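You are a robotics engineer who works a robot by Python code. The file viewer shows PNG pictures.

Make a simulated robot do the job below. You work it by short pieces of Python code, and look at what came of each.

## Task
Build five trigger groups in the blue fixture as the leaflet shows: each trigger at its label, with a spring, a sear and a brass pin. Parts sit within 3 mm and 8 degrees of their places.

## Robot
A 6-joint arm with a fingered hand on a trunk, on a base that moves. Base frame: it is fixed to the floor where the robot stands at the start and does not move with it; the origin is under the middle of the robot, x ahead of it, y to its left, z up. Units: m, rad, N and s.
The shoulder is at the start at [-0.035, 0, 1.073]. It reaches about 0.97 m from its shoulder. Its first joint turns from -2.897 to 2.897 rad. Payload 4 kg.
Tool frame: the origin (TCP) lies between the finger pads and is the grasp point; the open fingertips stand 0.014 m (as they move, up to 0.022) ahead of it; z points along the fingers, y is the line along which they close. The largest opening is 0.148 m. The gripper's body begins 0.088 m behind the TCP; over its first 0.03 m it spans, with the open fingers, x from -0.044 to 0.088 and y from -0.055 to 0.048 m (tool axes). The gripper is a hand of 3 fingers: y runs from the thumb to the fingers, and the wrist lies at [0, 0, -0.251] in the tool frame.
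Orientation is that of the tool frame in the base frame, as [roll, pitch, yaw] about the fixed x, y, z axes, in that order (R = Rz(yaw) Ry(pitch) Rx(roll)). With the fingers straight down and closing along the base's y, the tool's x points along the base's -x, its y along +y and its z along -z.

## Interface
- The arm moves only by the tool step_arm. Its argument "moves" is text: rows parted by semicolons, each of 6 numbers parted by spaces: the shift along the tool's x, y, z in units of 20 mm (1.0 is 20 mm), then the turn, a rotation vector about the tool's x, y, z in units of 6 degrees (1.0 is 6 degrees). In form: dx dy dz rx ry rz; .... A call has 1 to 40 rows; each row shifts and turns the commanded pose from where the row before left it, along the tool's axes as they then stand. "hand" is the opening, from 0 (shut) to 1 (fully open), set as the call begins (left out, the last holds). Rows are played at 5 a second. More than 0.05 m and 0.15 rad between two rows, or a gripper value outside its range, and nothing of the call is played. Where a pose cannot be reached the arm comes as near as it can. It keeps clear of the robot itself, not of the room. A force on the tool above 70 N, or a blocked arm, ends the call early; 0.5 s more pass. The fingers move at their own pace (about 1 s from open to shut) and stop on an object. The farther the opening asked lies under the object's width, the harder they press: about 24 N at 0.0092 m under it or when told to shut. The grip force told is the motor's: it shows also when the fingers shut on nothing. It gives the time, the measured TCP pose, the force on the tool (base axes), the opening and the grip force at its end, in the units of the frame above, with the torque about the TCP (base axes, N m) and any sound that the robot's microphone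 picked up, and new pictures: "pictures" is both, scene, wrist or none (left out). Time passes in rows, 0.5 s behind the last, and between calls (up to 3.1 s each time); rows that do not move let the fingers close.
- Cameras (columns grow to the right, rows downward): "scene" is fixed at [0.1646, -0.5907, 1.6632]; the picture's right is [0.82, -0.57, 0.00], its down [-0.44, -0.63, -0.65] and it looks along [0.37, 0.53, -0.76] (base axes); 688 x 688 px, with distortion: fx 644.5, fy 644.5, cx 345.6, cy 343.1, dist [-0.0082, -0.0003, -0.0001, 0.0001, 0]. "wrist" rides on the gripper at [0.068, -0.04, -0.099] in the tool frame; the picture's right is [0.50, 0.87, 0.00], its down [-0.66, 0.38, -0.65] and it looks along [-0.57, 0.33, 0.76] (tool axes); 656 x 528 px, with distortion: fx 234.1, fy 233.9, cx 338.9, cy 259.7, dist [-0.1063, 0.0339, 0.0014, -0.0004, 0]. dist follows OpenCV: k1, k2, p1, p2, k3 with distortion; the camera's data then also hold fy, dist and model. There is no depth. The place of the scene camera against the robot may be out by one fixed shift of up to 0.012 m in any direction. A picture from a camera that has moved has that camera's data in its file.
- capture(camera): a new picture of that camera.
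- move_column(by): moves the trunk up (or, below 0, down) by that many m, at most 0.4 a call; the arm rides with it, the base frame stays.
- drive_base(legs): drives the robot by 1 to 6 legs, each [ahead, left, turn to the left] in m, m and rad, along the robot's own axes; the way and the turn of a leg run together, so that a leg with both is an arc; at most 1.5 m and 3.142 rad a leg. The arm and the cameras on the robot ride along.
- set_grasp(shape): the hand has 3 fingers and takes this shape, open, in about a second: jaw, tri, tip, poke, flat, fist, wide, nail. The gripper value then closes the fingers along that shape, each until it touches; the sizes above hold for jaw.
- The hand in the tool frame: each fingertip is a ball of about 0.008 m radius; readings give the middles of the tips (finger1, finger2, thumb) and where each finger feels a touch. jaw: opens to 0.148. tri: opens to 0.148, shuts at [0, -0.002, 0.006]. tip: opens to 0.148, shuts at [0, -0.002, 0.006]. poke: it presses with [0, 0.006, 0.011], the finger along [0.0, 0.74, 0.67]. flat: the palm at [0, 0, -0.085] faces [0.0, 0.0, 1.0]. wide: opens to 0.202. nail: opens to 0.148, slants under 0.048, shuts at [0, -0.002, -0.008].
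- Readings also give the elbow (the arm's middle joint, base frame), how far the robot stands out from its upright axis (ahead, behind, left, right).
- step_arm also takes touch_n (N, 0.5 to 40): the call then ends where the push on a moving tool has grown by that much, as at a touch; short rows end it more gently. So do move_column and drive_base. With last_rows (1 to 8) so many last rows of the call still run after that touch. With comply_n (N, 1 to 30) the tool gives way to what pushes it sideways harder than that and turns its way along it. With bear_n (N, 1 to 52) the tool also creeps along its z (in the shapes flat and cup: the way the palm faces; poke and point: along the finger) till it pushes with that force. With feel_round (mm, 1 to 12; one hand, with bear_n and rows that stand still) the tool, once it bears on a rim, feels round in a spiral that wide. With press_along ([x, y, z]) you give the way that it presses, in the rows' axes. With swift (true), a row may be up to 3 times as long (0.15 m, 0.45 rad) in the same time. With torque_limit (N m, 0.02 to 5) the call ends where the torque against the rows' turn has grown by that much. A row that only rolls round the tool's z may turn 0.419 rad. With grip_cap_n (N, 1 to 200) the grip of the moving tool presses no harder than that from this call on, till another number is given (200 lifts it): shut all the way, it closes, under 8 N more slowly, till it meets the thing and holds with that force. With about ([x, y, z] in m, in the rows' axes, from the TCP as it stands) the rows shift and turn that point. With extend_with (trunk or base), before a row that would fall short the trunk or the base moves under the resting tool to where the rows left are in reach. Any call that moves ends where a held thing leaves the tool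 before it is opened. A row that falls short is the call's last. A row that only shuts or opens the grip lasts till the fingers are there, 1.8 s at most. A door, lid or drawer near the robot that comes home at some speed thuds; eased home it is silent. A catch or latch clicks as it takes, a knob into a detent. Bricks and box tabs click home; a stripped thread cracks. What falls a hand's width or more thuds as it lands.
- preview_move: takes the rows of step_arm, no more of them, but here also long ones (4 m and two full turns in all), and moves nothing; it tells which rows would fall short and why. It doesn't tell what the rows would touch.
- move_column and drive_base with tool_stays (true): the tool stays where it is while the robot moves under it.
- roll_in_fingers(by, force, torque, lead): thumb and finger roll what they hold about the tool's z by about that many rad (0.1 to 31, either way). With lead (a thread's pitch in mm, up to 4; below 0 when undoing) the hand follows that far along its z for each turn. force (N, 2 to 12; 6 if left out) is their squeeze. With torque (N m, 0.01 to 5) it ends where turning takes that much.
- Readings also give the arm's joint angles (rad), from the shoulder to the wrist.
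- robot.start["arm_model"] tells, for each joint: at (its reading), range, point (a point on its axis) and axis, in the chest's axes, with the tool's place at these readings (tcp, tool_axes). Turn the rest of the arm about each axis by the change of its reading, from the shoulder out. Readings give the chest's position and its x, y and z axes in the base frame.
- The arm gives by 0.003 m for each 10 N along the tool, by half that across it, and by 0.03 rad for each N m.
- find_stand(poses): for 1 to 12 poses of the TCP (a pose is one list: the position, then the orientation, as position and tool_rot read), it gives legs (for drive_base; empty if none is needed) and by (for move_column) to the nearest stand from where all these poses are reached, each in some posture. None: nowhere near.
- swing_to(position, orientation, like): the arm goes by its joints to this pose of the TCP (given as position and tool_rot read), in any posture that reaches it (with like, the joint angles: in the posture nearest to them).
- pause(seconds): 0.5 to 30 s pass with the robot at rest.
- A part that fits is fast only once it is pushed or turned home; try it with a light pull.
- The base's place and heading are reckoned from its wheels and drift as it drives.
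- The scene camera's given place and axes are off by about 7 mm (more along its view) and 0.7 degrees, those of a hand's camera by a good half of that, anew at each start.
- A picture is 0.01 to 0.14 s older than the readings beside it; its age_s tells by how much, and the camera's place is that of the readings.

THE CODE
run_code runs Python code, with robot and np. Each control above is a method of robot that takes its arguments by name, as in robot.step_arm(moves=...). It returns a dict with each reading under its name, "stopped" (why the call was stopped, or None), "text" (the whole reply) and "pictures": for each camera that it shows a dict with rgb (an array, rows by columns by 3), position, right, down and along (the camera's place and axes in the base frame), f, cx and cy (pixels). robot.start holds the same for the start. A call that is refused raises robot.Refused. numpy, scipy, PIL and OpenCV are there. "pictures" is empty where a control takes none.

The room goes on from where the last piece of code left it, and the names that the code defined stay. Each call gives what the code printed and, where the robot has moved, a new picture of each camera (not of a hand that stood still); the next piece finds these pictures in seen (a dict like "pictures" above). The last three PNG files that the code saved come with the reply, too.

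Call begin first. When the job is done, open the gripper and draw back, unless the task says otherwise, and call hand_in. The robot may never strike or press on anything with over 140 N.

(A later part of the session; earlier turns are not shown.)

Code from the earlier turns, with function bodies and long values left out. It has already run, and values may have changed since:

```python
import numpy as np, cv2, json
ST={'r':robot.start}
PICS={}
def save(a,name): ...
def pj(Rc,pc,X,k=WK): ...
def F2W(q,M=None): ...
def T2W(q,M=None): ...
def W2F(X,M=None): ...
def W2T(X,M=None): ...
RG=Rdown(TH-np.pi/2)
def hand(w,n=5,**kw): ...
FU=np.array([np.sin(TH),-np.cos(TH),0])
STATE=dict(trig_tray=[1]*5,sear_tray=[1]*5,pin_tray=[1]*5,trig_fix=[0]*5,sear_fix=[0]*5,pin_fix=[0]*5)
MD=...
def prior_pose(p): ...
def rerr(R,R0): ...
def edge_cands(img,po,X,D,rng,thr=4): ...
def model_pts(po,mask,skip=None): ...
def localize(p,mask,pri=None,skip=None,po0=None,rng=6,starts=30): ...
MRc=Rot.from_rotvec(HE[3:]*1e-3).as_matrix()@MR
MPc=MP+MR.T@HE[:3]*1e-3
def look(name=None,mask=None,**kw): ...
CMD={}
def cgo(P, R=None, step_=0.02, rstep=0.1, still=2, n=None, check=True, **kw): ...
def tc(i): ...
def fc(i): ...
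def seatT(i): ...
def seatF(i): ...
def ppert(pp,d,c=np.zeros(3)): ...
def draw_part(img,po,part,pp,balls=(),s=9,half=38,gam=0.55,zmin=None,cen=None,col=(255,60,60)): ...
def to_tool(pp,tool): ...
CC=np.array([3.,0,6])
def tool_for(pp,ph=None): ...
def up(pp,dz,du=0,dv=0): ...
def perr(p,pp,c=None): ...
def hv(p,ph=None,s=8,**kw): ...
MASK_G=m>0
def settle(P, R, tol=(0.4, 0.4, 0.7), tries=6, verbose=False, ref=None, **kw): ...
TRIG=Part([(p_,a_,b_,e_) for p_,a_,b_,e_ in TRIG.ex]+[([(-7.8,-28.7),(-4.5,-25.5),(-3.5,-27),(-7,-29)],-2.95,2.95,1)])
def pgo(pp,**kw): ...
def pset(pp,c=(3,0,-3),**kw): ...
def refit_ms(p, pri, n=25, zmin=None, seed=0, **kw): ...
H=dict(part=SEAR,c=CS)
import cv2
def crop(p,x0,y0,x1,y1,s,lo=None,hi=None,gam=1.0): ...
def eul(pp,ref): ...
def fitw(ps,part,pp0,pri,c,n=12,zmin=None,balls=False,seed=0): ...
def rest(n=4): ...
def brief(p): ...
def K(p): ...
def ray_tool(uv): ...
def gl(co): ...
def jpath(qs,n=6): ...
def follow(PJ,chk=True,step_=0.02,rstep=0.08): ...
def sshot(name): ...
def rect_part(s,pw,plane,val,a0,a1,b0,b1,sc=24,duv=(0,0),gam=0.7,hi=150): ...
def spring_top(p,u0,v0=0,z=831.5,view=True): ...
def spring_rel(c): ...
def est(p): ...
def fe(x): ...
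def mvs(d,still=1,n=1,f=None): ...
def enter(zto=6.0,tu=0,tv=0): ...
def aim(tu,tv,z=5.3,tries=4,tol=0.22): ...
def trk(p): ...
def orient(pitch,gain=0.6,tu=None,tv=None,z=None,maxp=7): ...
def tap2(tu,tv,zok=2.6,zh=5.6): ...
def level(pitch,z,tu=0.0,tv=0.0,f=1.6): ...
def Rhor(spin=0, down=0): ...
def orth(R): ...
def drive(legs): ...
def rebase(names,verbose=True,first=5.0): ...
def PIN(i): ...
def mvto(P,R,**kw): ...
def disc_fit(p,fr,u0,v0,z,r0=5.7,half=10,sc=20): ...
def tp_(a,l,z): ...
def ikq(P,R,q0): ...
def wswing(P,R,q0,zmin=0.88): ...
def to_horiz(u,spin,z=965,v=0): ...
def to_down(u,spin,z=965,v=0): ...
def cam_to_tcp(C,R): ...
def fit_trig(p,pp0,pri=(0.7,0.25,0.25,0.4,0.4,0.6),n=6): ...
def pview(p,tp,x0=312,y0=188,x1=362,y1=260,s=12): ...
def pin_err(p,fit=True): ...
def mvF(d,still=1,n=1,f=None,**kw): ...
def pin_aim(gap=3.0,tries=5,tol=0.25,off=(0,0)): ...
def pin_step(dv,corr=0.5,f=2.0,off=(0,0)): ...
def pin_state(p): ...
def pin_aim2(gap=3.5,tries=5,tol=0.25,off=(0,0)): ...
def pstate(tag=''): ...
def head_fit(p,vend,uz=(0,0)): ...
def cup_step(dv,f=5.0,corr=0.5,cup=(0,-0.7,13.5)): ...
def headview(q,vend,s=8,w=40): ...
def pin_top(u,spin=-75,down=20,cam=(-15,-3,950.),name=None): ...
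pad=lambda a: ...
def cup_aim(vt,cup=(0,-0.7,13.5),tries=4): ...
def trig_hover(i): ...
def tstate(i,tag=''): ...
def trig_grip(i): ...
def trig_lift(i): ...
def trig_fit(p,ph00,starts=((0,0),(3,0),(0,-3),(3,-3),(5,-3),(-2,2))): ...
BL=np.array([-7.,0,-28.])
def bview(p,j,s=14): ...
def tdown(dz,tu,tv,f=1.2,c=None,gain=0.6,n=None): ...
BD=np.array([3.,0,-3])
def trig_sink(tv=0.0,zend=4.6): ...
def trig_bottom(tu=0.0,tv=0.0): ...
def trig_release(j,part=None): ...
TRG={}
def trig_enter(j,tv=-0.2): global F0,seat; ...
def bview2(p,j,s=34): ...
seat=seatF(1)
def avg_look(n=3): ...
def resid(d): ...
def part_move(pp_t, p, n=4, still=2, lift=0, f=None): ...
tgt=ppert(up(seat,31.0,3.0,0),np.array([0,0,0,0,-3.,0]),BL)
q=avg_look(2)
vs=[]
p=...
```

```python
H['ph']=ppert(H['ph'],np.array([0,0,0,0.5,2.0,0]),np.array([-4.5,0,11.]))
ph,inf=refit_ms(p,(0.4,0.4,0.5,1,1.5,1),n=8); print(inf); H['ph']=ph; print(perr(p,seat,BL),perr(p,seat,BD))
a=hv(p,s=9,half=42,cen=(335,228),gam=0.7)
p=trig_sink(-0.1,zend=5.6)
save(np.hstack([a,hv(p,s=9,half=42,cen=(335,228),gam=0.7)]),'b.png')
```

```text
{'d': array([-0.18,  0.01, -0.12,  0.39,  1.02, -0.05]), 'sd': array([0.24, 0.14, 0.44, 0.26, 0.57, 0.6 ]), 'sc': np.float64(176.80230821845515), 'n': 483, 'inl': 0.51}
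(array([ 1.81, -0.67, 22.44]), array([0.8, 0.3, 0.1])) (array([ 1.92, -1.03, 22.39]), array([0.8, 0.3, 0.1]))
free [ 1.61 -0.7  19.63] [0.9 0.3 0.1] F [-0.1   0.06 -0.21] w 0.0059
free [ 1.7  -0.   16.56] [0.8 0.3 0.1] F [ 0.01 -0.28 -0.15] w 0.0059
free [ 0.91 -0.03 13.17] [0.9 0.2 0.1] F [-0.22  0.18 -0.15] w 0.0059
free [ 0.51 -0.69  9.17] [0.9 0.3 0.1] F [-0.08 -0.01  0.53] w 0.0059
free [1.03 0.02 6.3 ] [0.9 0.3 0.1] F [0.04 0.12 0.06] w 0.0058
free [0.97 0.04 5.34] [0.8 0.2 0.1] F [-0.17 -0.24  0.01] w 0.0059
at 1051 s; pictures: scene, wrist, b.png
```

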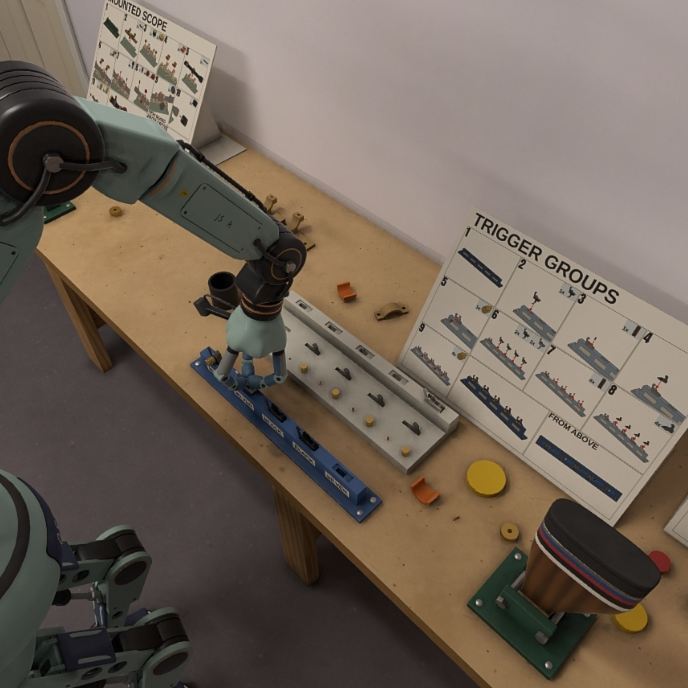

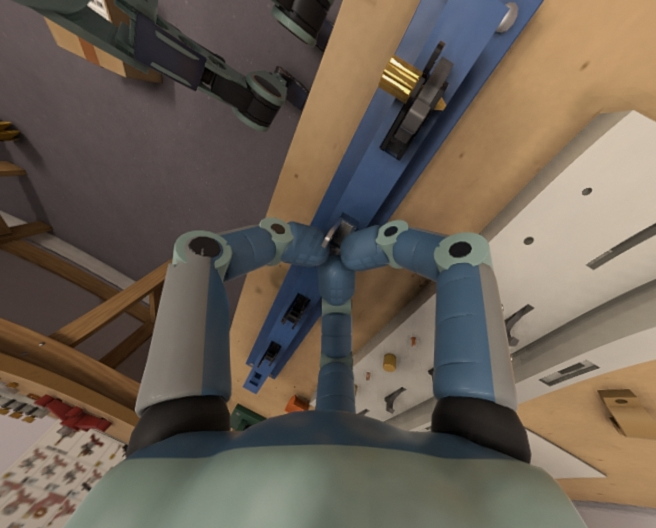

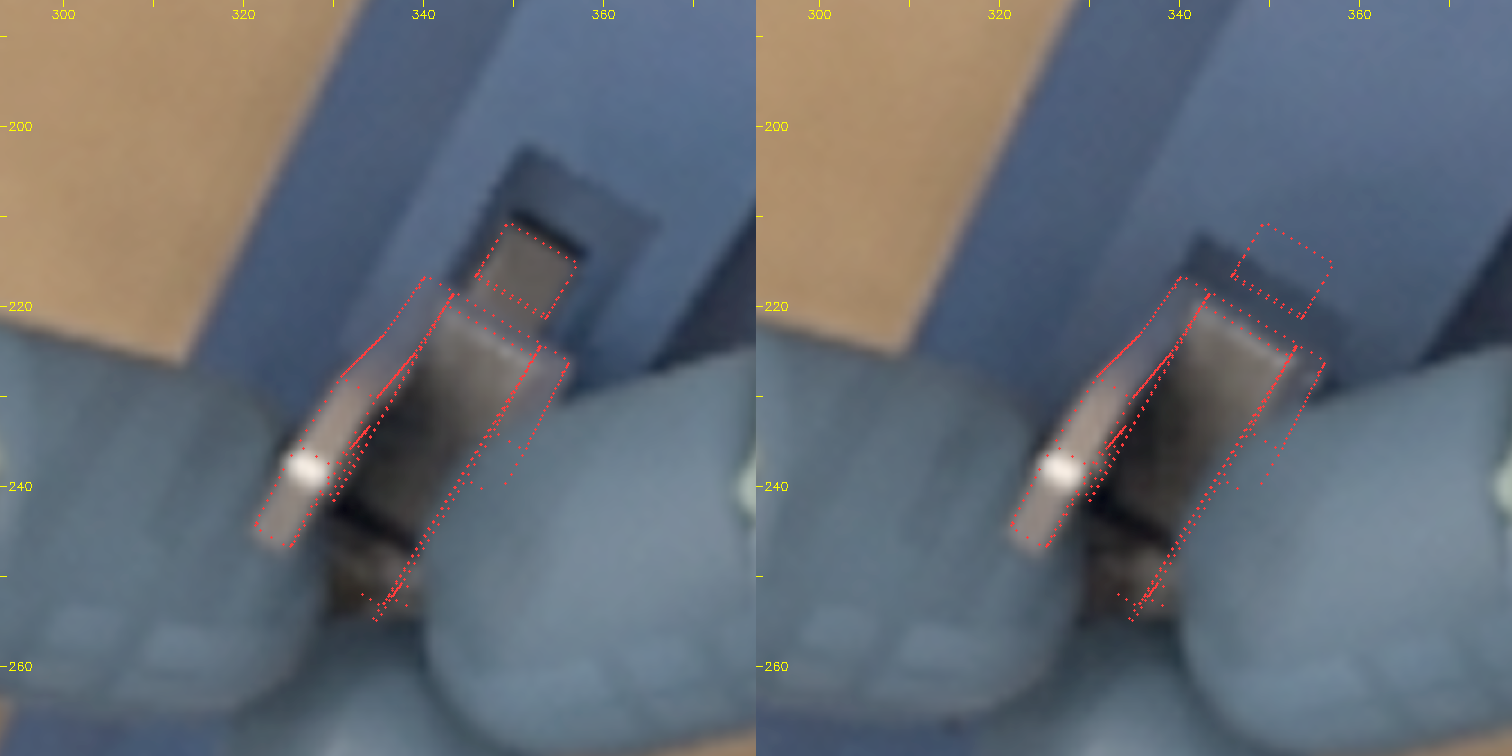

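```python
p,e=trig_bottom(0.0,0.0)
save(hv(p,s=9,half=42,cen=(335,228),gam=0.7),'b.png')
```

```text
free [-0.49  0.27  4.03] [0.9 0.3 0.1] F [ 0.11 -0.34 -0.32] w 0.006
free [-0.77  0.27  2.95] [0.9 0.2 0.1] F [-0.1  -0.25  0.02] w 0.0059
free [0.83 0.2  1.88] [0.9 0.3 0.1] F [-0.51 -0.13  0.13] w 0.0059
free [ 0.5  -0.17  0.95] [0.9 0.3 0.1] F [-0.08 -0.4   0.48] w 0.0059
HIT  [ 0.59 -0.14  0.6 ] [0.9 0.3 0.1] F [-0.18  0.02  0.54] w 0.0063
at 1059 s; pictures: scene, wrist, b.png
```

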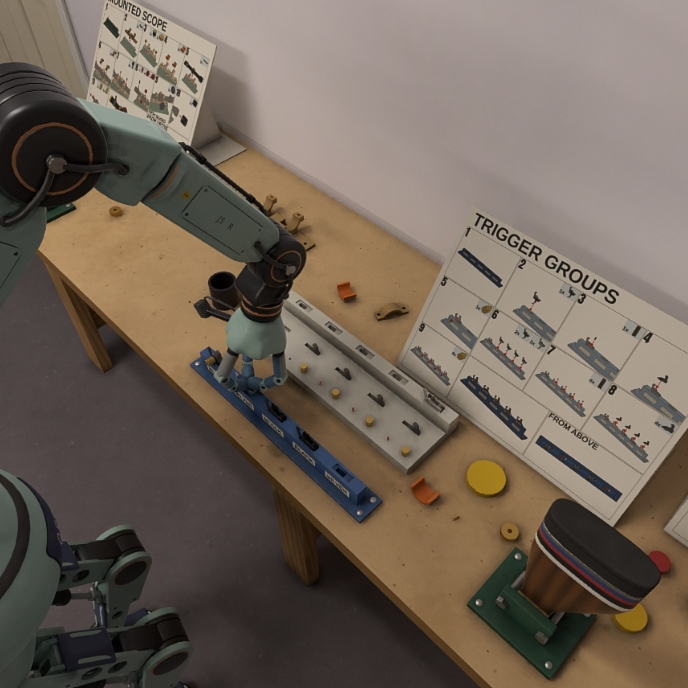

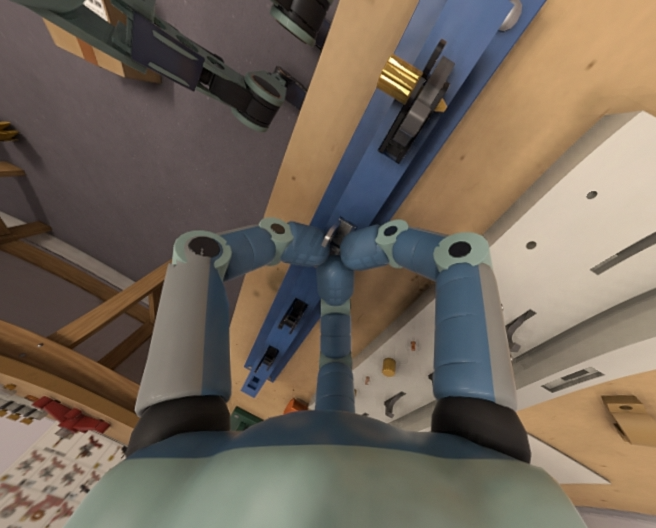

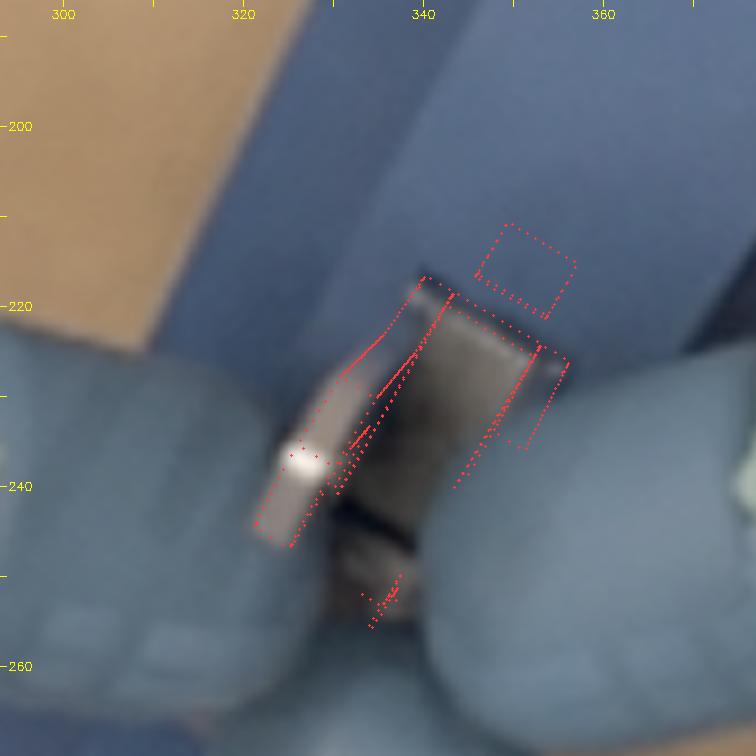

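```python
mvF((0,0,0.3),still=1); hand(0.13,3); hand(0.22,3); STATE['trig_fix'][1]=1
mvF((0,0,24),n=4,still=0)
cgo(F2W((fc(1)+4,7,862)),RG,still=2); p=look('tf1')
tp,inf=fitw([p],TRIG,seatF(1),(0.8,0.4,0.6,1,1,0.8),CC,n=8,zmin=0.5); TRG[1]=tp
print('trigger',(W2F(tp[1])-[fc(1)-1.1,0,MD['bz']]).round(2),eul(tp,seatF(1)).round(1),inf['inl'])
save(draw_part(p['rgb'],p['pose'],TRIG,tp,(),s=10,half=40,zmin=0.5,gam=0.7),'a.png')
```

```text
trigger [1.41 0.25 0.01] [-0.2 -0.8  0.7] 0.76
at 1065 s; pictures: scene, wrist, a.png
```

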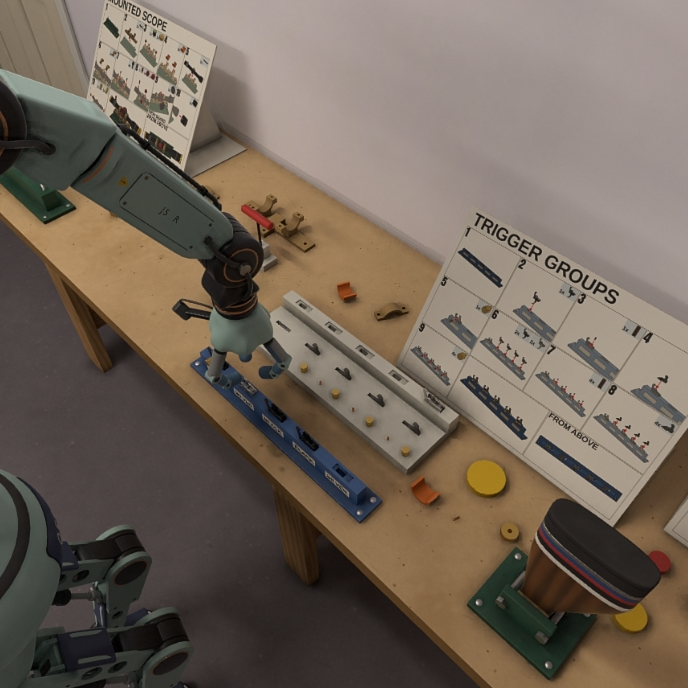

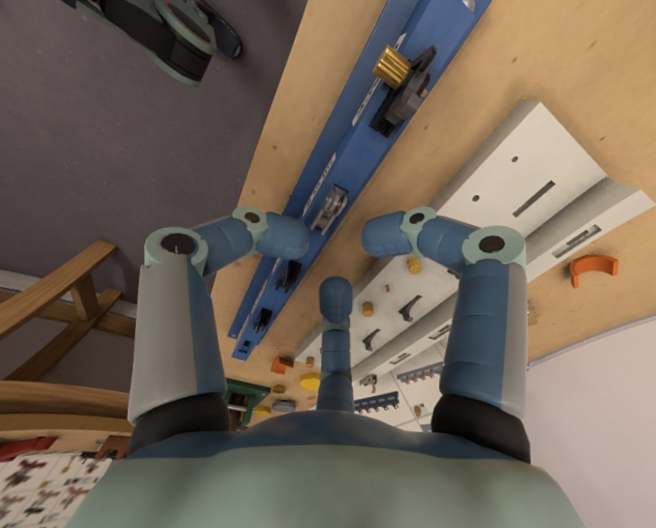

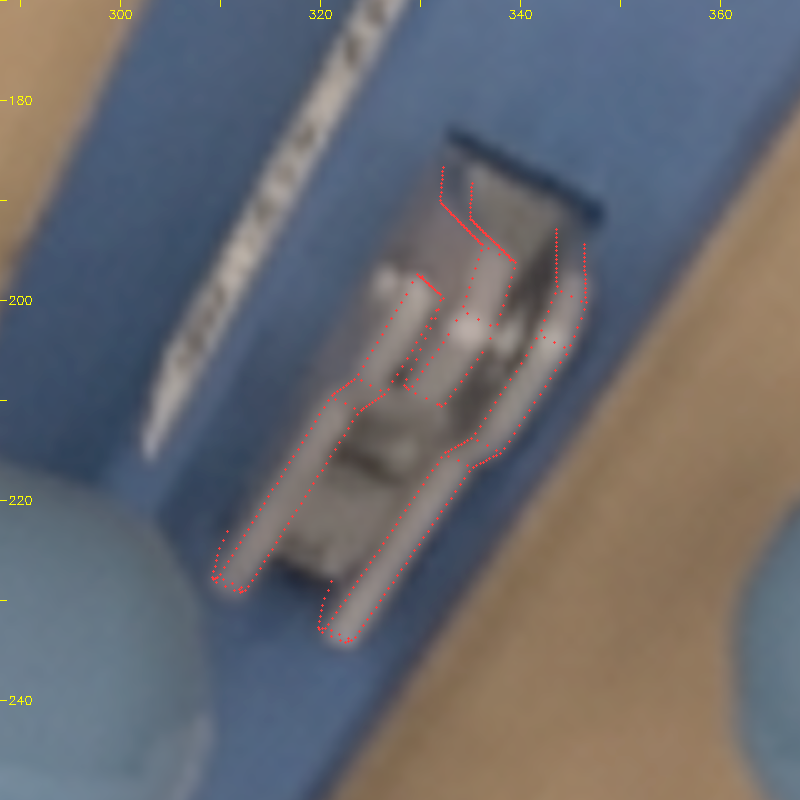

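```python
def trig_grip(i):
    p,e=settle(T2W((tc(i)+3.6,113.6,821)),RG,tol=(0.6,0.6,0.8),step_=0.012)
    for k in range(6):
        e=np.array([tc(i)+3.6,113.8,818.0])-W2T(look()['tool'][0])
        if abs(e[2])<0.45: break
        g=np.clip(e,-1.3,1.3)*np.array([0.4,0.4,0.85])
        mvF(g,n=2,still=2,f=1.5)
    p,fo=tstate(i,'down')
    hand(0.11,3,grip_cap_n=6); hand(0.0,6,grip_cap_n=6)
    p,fo=tstate(i,'shut'); print(ST['r'].get('touch'))
    return p
cgo(F2W((fc(1)+4,7,890)),RG,still=0)
p,tp=trig_hover(4)
p=trig_grip(4); PICS['tg4']=p
save(np.hstack([crop(PICS['tg1'],270,160,400,320,5,gam=0.7),crop(p,270,160,400,320,5,gam=0.7)]),'a.png')
```

```text
hover [-0.67 -0.25  0.91] trigger [-0.41  0.08 -0.  ] [-0.1 -0.   0. ] {'d': array([-0.41,  0.08, -0.  ,  0.01, -0.03, -0.07]), 'sd': array([0.19, 0.11, 0.19, 0.28, 0.28, 0.35]), 'sc': 174.6, 'n': 439, 'inl': 0.59}
down TCP T [  1.9  113.99 818.33] F [-0.07  0.13 -0.09] w 0.0335 tips [[0.0206, 0.0117, -0.0084], [-0.0215, 0.013, -0.0085], [0.0003, -0.0244, -0.0082]]
shut TCP T [  3.3  113.96 819.03] F [0.09 0.47 2.21] w 0.0133 tips [[0.0084, 0.0052, -0.0085], [-0.0098, 0.0063, -0.0091], [0.0, -0.0166, -0.0091]]
[[0.007, 0.0, -0.0048], [-0.0087, -0.0001, -0.003], [0.0016, -0.0107, -0.0064]]
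at 1079 s; pictures: scene, wrist, a.png
```

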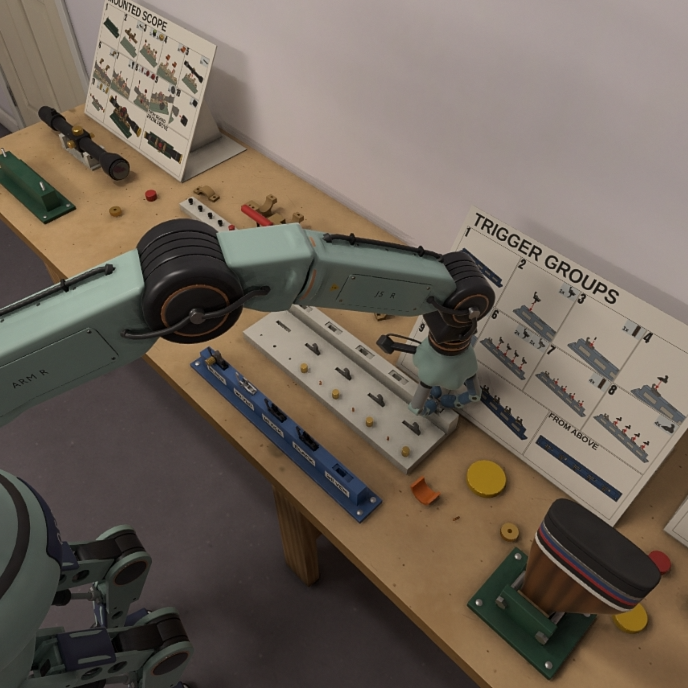

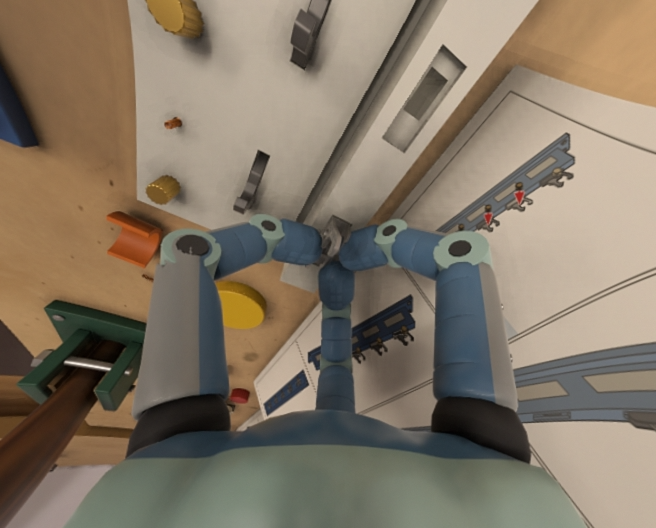

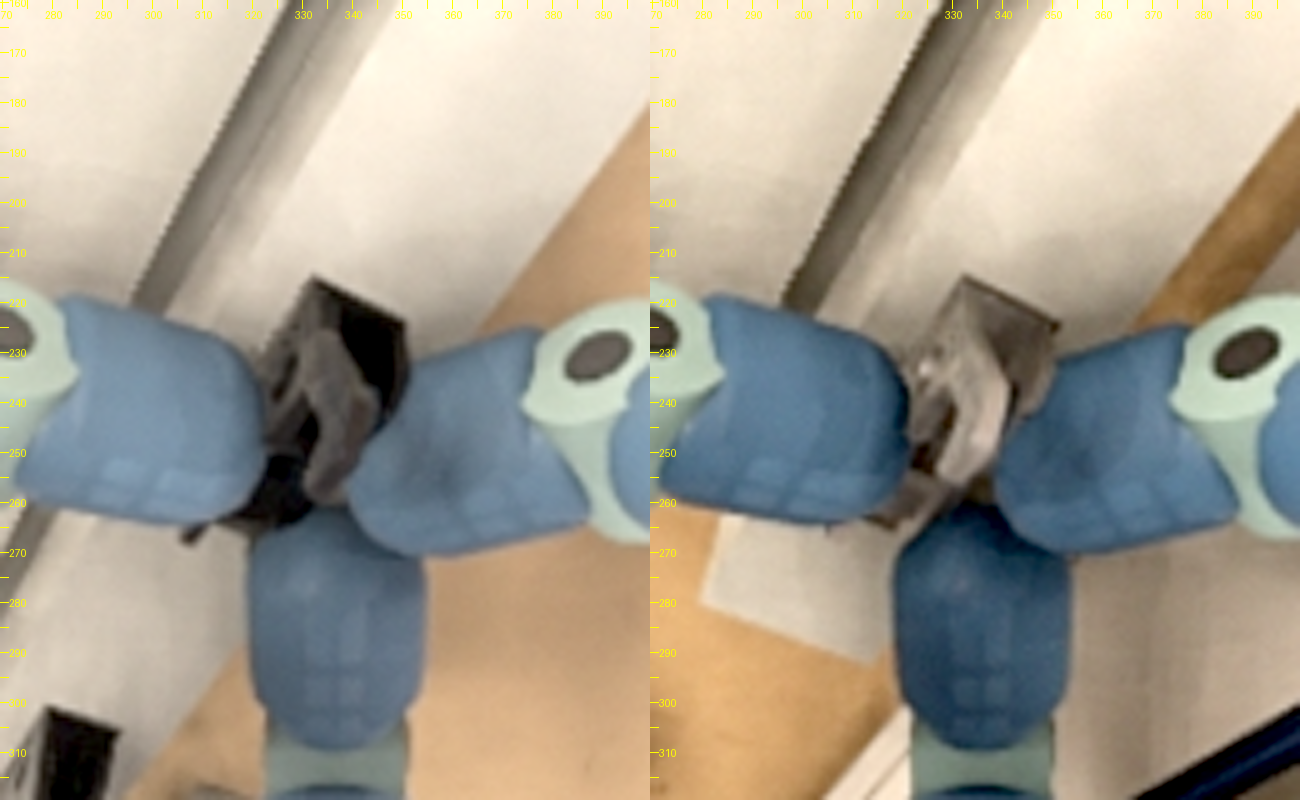

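```python
ims=[crop(p,300,195,365,275,6,gam=0.8)]
for dz in (3,4,6):
    ok=mvF((0,0,dz),n=2,still=1,f=4); p,fo=tstate(4,'up'); print(ST['r'].get('touch')); ims.append(crop(p,300,195,365,275,6,gam=0.8))
save(np.hstack(ims),'a.png')
```

```text
up TCP T [  3.27 113.6  821.27] F [-0.24  0.   -0.22] w 0.0131 tips [[0.0084, 0.0052, -0.0085], [-0.0098, 0.0063, -0.0091], [0.0, -0.0166, -0.0091]]
[[0.008, -0.0014, -0.005], [-0.0078, -0.0013, -0.0023], [0.0007, -0.0109, -0.0065]]
up TCP T [  3.29 113.66 825.04] F [ 0.15 -0.28 -0.56] w 0.0131 tips [[0.0084, 0.0052, -0.0085], [-0.0098, 0.0063, -0.0091], [0.0, -0.0166, -0.0091]]
[[0.0079, -0.0008, -0.0052], [-0.007, -0.0008, -0.0024], [0.0011, -0.0106, -0.0058]]
up TCP T [  2.47 114.3  831.48] F [-0.28 -0.15 -0.21] w 0.0131 tips [[0.0084, 0.0052, -0.0085], [-0.0098, 0.0063, -0.0091], [0.0, -0.0166, -0.0091]]
[[0.0075, -0.0012, -0.005], [-0.0073, -0.0011, -0.0016], [0.0007, -0.0115, -0.0063]]
at 1085 s; pictures: scene, wrist, a.png
```

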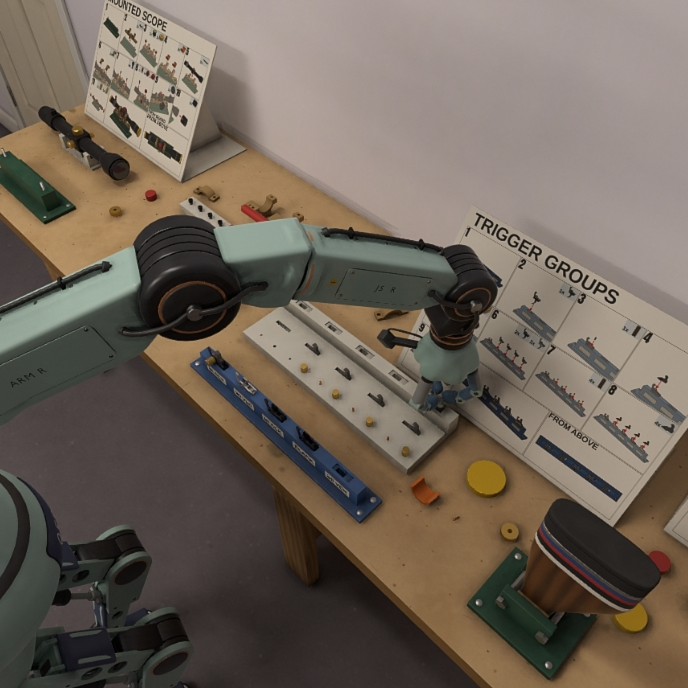

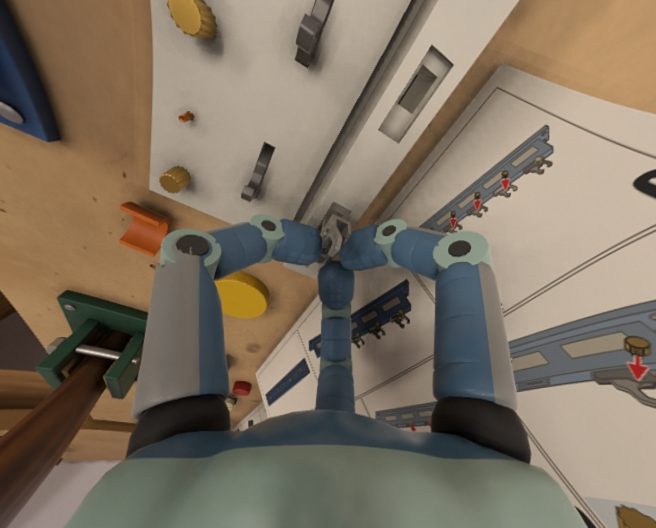

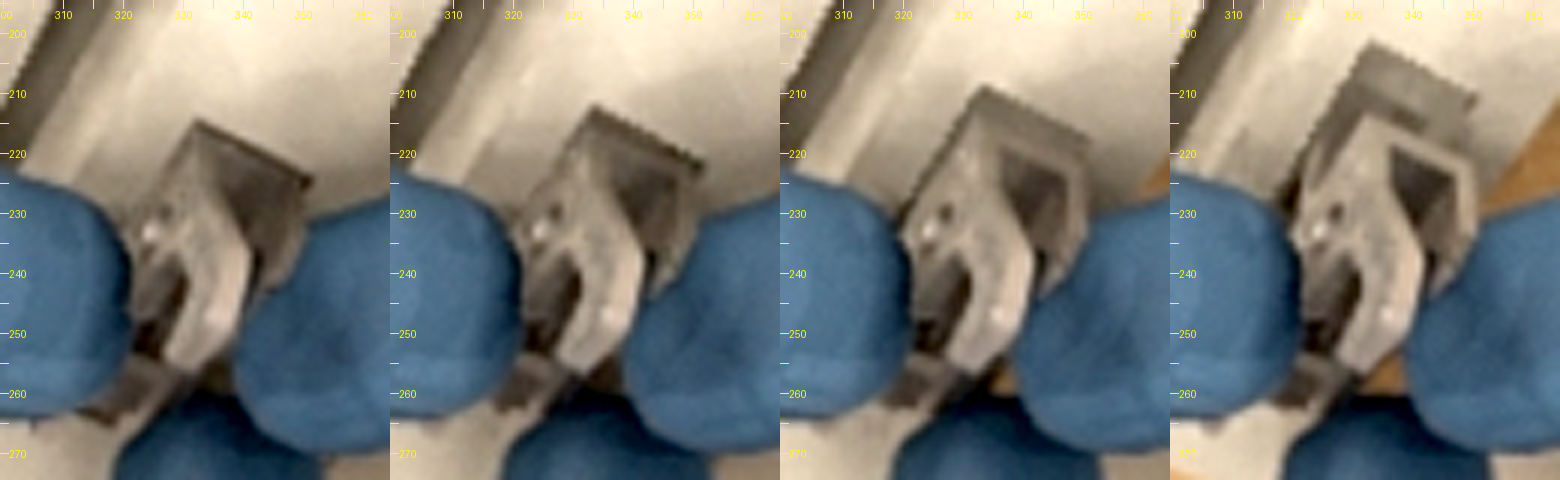

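```python
mvF((0,0,24),n=8,still=0,f=4); STATE['trig_tray'][4]=0
ph00=to_tool(seatT(4),PICS['tg4']['tool']); H['ph']=ph00
cgo(T2W((tc(4),100,875)),RG,still=0,step_=0.012)
seat=seatF(4); H['i']=4; H['seat']=seat
pgo(up(seat,48,2,0),still=2,step_=0.012); p=avg_look(3); print(ST['r'].get('touch'),ST['r']['width'])
ph=trig_fit(p,ph00,starts=((0,0),(3,0),(0,-3),(3,-3),(-2,2)))
save(np.hstack([crop(p,290,190,370,270,9,gam=0.8),hv(p,ph,s=9,half=40,cen=(330,230),gam=0.8)]),'a.png')
```

```text
[[0.0081, -0.0016, -0.0051], [-0.0085, -0.001, -0.0022], [0.0014, -0.0104, -0.005]] 0.013
0 0 145.3 0.57 [-0.41  0.32  0.11] [-0.5 -0.6 -0.2]
3 0 147.4 0.56 [-0.92  0.2  -0.33] [ 0.   0.8 -1. ]
0 -3 149.6 0.55 [-0.84  0.12 -0.32] [ 0.3  0.3 -1.7]
3 -3 134.7 0.46 [-0.34  0.56  0.09] [-1.   1.7 -3.8]
-2 2 141.4 0.52 [-0.35  0.3   0.11] [-0.6 -1.   0. ]
at 1091 s; pictures: scene, wrist, a.png
```

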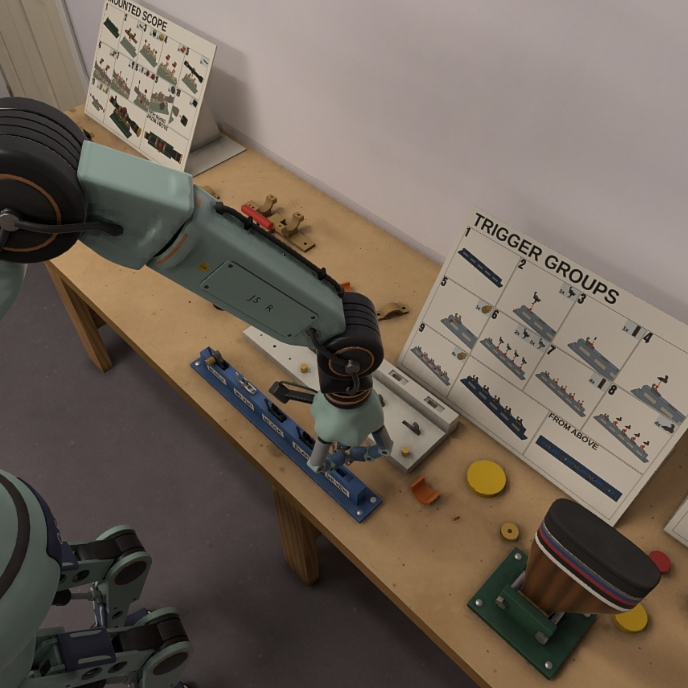

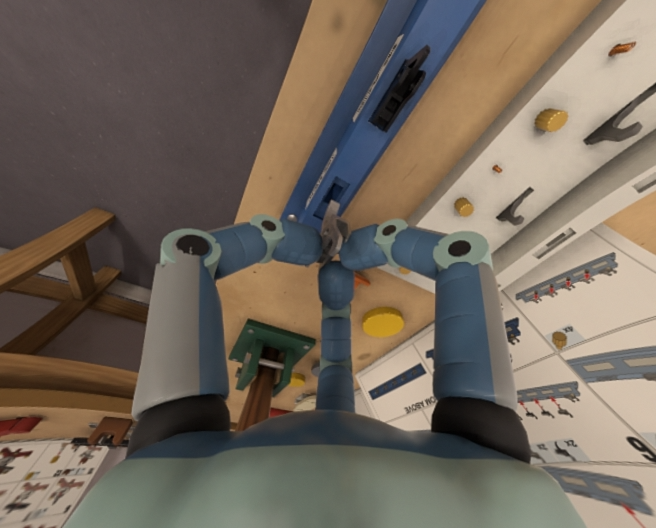

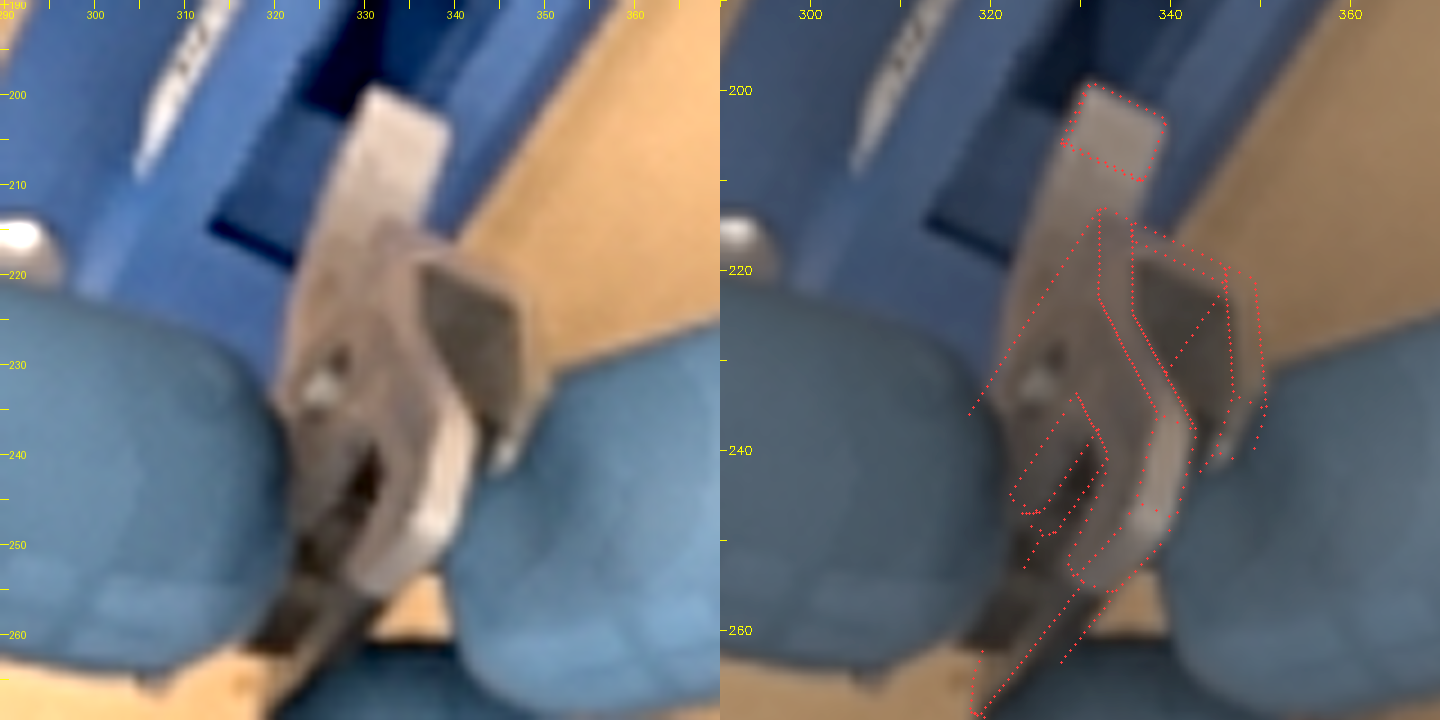

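```python
p,e=pset(up(seat,30.5,2.5,0.0),c=BL,tol=(0.6,0.35,0.8)); print(perr(p,seat,BL)); F0=rest(6); vs=[bview2(avg_look(2),4,20)]
ok,e,fo,p=tdown(-1.7,2.5,0.0,f=1.3); vs.append(bview2(avg_look(2),4,20))
save(np.vstack(vs),'a.png')
```

```text
(array([ 2.71,  0.69, 30.33]), array([-0.1,  0. , -0.2]))
free [-0.09 -0.67 29.08] [-0.1  0.1 -0.1] F [-0.07 -0.05 -0.34] w 0.013
at 1098 s; pictures: scene, wrist, a.png
```

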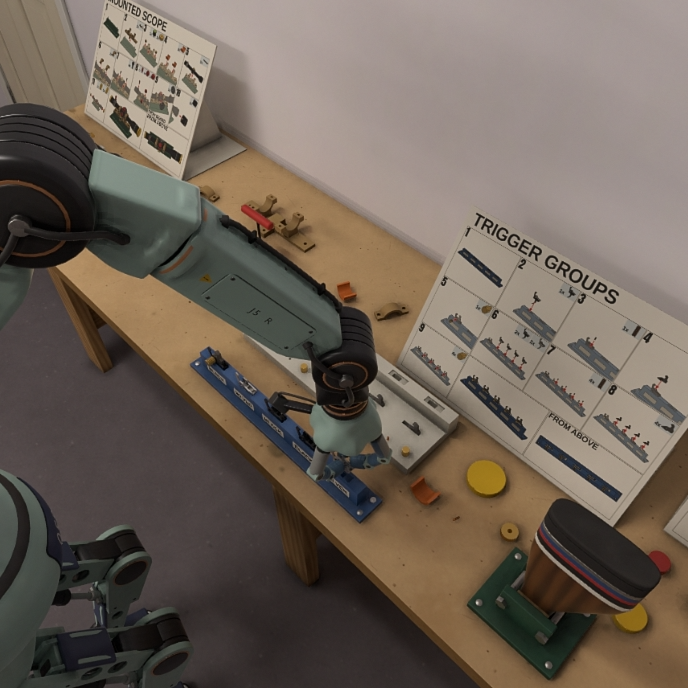

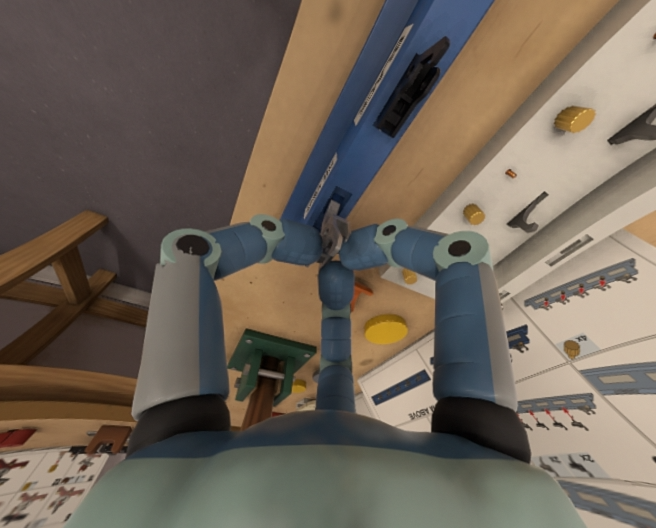

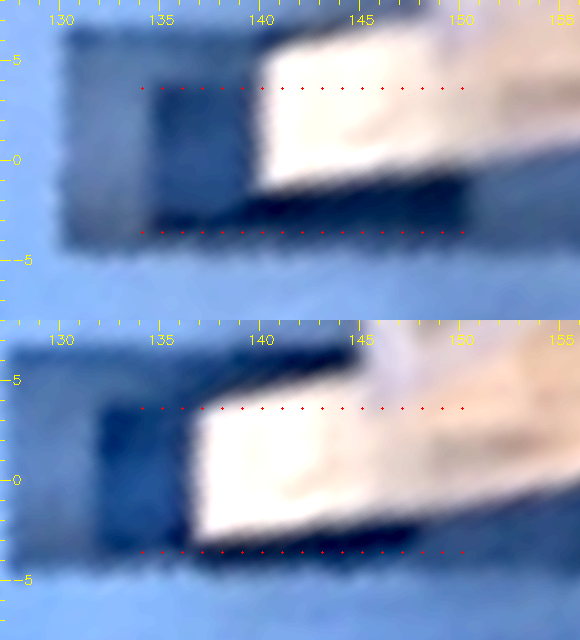

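```python
for k in range(4):
    p=look(); print(p['q'],W2F(p['tool'][0]).round(2),perr(p,seat,BL)[0])
print(W2F(CMD['P']).round(2))
```

```text
{'n': 356, 'inl': 0.8, 'd': [0.4, -0.2, 0.6, 0.0, -0.1, -0.2], 'sd': [0.17, 0.59, 0.29]} [147.16   5.3  854.43] [-0.03 -0.66 29.07]
{'n': 356, 'inl': 0.81, 'd': [0.3, -0.2, 0.6, 0.1, -0.2, -0.2], 'sd': [0.17, 0.56, 0.29]} [147.2    5.29 854.44] [ 0.01 -0.67 29.08]
{'n': 356, 'inl': 0.78, 'd': [0.4, -0.2, 0.6, 0.0, -0.1, -0.2], 'sd': [0.17, 0.59, 0.29]} [147.17   5.3  854.43] [-0.03 -0.66 29.07]
{'n': 356, 'inl': 0.81, 'd': [0.3, -0.2, 0.7, 0.1, -0.1, -0.3], 'sd': [0.18, 0.72, 0.29]} [147.29   5.3  854.43] [ 0.09 -0.66 29.07]
[149.5    5.52 854.19]
at 1098 s; pictures: none, as the robot has not moved
```

```python
for n in ['fw1','tg1','tg1c','tf2','tg2','tg2c','tf3','sv0','tg3','tg3c','tf1','tg4']:
    q=PICS[n]; pr=prior_pose(q); Rt=pr[0].T@MRc; Pt=pr[1]-Rt@MPc
    print(n,W2F(q['tool'][0]).round(0),'pic-FK',(W2F(q['tool'][0])-W2F(Pt)).round(2),(rerr(q['tool'][1],Rt)).round(1),q['q']['sd'],q['q']['inl'])
```

```text
fw1 [-77. 136. 964.] pic-FK [0.03 0.02 0.87] [ 0.2 -0.3 -0. ] [0.32, 0.24, 0.16] 0.9
tg1 [-68. 197. 819.] pic-FK [1.27 1.32 0.25] [1.  0.4 0.2] [0.05, 0.09, 0.14] 0.83
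tg1c [-41. 164. 886.] pic-FK [0.74 0.67 0.78] [ 0.2 -0.1 -0.1] [0.12, 0.16, 0.13] 0.9
tf2 [  5.   7. 858.] pic-FK [-0.5  -0.37 -1.02] [-0.5 -0.4  0.4] [0.07, 0.11, 0.17] 0.86
tg2 [  9. 197. 818.] pic-FK [ 0.57  0.08 -0.16] [0.5 0.2 0.1] [0.05, 0.1, 0.15] 0.84
tg2c [ 31. 158. 885.] pic-FK [ 0.59 -0.17  0.58] [ 0.1 -0.9  0.1] [0.12, 0.2, 0.14] 0.9
tf3 [ 75.   8. 858.] pic-FK [ 1.03 -0.07  0.62] [ 1.1 -0.1 -0.6] [0.11, 0.23, 0.19] 0.89
sv0 [ 85. 196. 853.] pic-FK [ 1.02 -0.81 -0.33] [ 0.2 -0.1 -0.4] [0.09, 0.2, 0.2] 0.87
tg3 [ 86. 197. 817.] pic-FK [0.4  0.15 0.42] [0.6 0.4 0.6] [0.06, 0.15, 0.15] 0.85
tg3c [ 20.  52. 890.] pic-FK [0.25 0.15 0.87] [ 0.5  0.2 -1.4] [0.15, 0.2, 0.16] 0.91
tf1 [-69.   7. 862.] pic-FK [ 1.21 -0.06 -0.6 ] [ 0.2  0.2 -1.3] [0.09, 0.17, 0.2] 0.86
tg4 [161. 197. 819.] pic-FK [ 0.19 -0.21  0.43] [ 0.1 -0.2  0. ] [0.08, 0.15, 0.17] 0.87
at 1098 s; pictures: none, as the robot has not moved
```

```python
p=look(); X,D=model_pts(p['pose'],MASK_G); im=p['rgb'].copy(); im[MASK_G]=(im[MASK_G]*0.5+np.array([60,0,0])).astype(np.uint8)
im=cv2.resize(im,None,fx=2,fy=2,interpolation=cv2.INTER_CUBIC)
for q_ in pj(*p['pose'],X): cv2.circle(im,(int(q_[0]*2+0.5),int(q_[1]*2+0.5)),1,(0,255,0),-1)
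save(im,'a.png')
```

```text
at 1098 s; pictures: a.png
```

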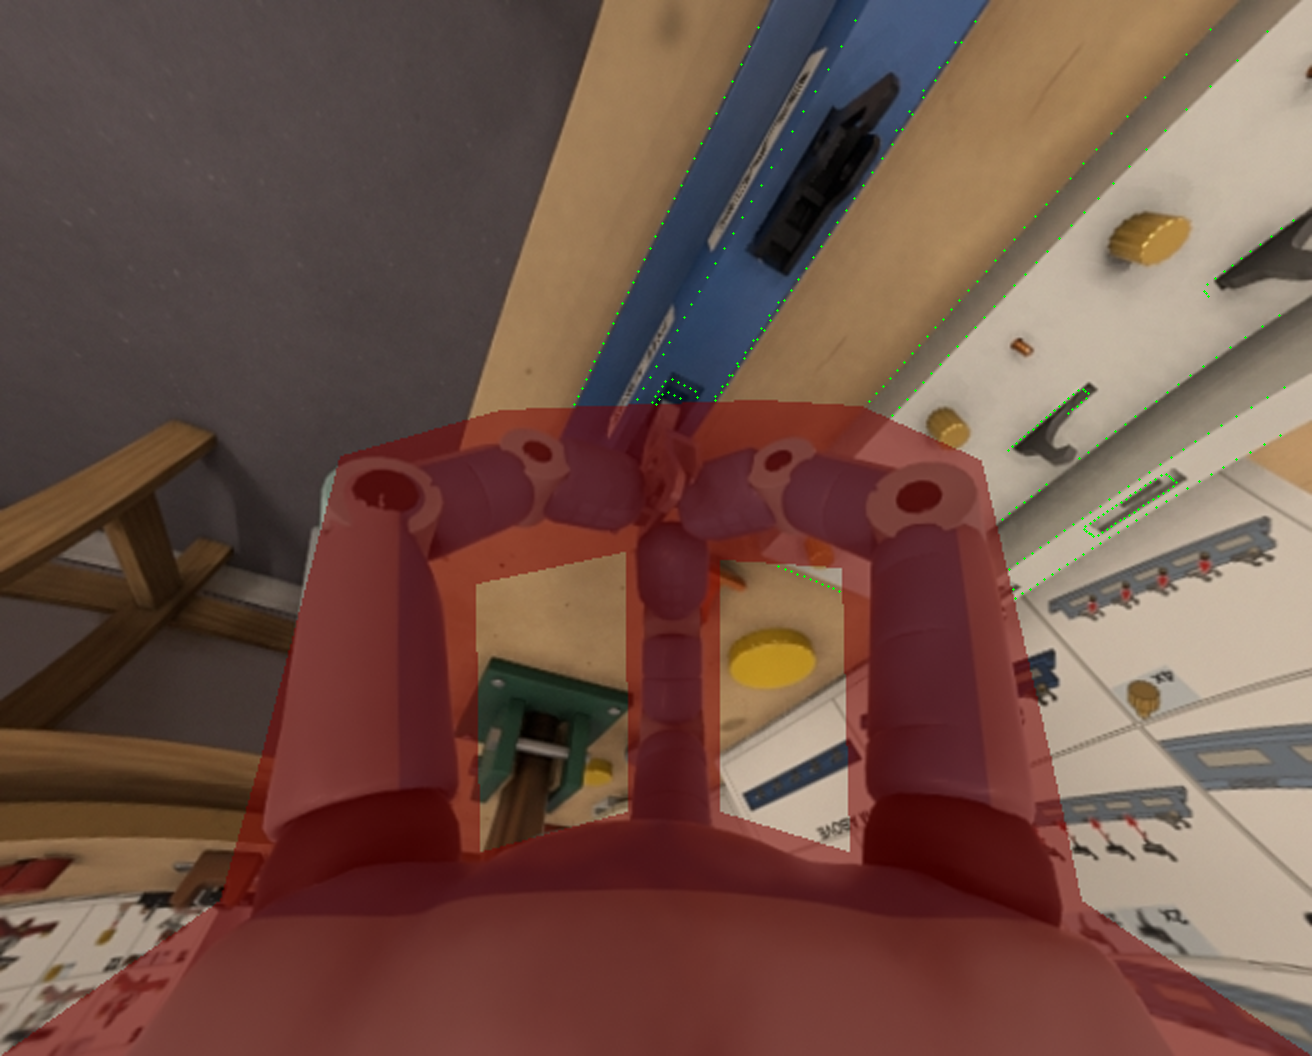

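```python
localize0=localize if 'localize0' not in globals() else localize0
def localize(p,mask,pri=None,skip=None,po0=None,rng=6,starts=30):
    out=localize0(p,mask,pri,skip,po0,rng,starts)
    if po0 is not None or pri is not None: return out
    po=p['pose']; X,D=model_pts(po,mask,skip); k=np.abs(D@FU)<0.5
    if k.sum()<4: return out
    X,D=X[k],D[k]; uv,nr,off,wt=edge_cands(255*(p['rgb']/255.)**0.7,po,X,D,9)
    J=((pj(po[0],po[1]+FU*1e-5,X)-uv)*nr).sum(1)/0.01
    d0=(po[1]-prior_pose(p)[1])@FU*1000
    ss=np.arange(-4,4.01,0.1); sc=np.array([(np.sqrt(wt)*np.exp(-0.5*((J[:,None]*s-off)/0.5)**2)).max(1).sum()-0.5*((s+d0)/1.6)**2 for s in ss])
    s=ss[sc.argmax()]; p['uscan']=(round(s,2),round(sc.max(),1),round(sc[40],1))
    if abs(s)>0.45 and sc.max()>sc[40]+1.5:
        out=localize0(p,mask,np.r_[[0.4]*3,[1.0]*3],skip,(po[0],po[1]+FU*s/1000),3,4); p['q']['shift']=round(s,2)
    return out
for k in range(3):
    p=look(); print(p['q'],p['uscan'],W2F(p['tool'][0]).round(2),perr(p,seat,BL)[0])
for n in ['tg1','tf2','tf3','tg3c','tg4','pin0_h','pin0_c']:
    q=dict(PICS[n]); t0=q['tool'][0]
    if n.startswith('pin'): continue
    localize(q,MASK_G); print(n,q['uscan'],((q['tool'][0]-t0)*1000).round(2))
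save(bview2(p,4,20),'a.png')
```

```text
{'n': 363, 'inl': 0.88, 'd': [-0.0, -0.1, -0.0, 0.0, -0.1, -0.2], 'sd': [0.12, 0.19, 0.19], 'shift': np.float64(3.1)} (np.float64(3.1), np.float64(24.7), np.float64(1.9)) [150.19   5.29 854.41] [ 2.99 -0.67 29.05]
{'n': 363, 'inl': 0.88, 'd': [-0.0, -0.0, 0.0, 0.0, -0.0, -0.2], 'sd': [0.12, 0.18, 0.19], 'shift': np.float64(2.9)} (np.float64(2.9), np.float64(24.8), np.float64(2.1)) [150.14   5.28 854.41] [ 2.95 -0.68 29.05]
{'n': 363, 'inl': 0.87, 'd': [-0.0, -0.0, 0.0, 0.0, -0.0, -0.2], 'sd': [0.12, 0.18, 0.19], 'shift': np.float64(3.0)} (np.float64(3.0), np.float64(24.6), np.float64(2.2)) [150.14   5.28 854.41] [ 2.95 -0.67 29.05]
tg1 (np.float64(0.0), np.float64(46.2), np.float64(46.2)) [-0. -0. -0.]
tf2 (np.float64(0.0), np.float64(64.9), np.float64(64.9)) [ 0.15 -0.42 -0.16]
tf3 (np.float64(0.1), np.float64(56.3), np.float64(55.3)) [ 0. -0. -0.]
tg3c (np.float64(0.0), np.float64(37.9), np.float64(37.9)) [-0.   -0.04  0.01]
tg4 (np.float64(0.0), np.float64(24.3), np.float64(24.3)) [0. 0. 0.]
at 1098 s; pictures: a.png
```

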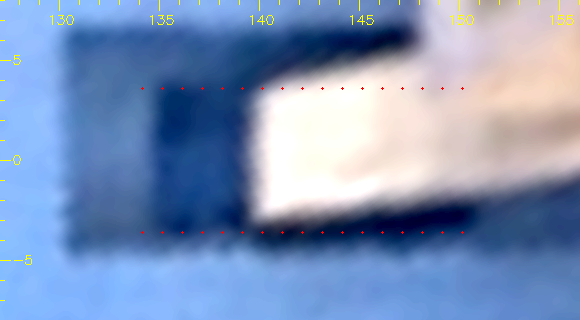

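```python
vs=[]
for k in range(5):
    ok,e,fo,p=tdown(-1.3,2.3,-0.15,f=1.3); vs.append(bview2(p,4,14))
    if not ok or fo[2]>0.6 or e[2]<24: break
save(np.vstack(vs),'a.png')
```

```text
free [ 2.1   0.04 28.09] [-0.1  0.  -0.1] F [ 0.03 -0.03 -0.28] w 0.013
free [ 1.72 -0.02 27.02] [-0.1 -0.  -0.2] F [ 0.15  0.11 -0.06] w 0.013
free [ 1.94 -0.07 25.64] [-0.2  0.  -0.2] F [ 0.36  0.19 -0.4 ] w 0.013
free [ 2.58  0.46 24.67] [-0.2 -0.  -0.2] F [ 0.13 -0.23 -0.38] w 0.013
free [ 2.68  0.61 23.33] [-0.2  0.  -0.2] F [ 0.19 -0.16 -0.16] w 0.013
at 1106 s; pictures: scene, wrist, a.png
```

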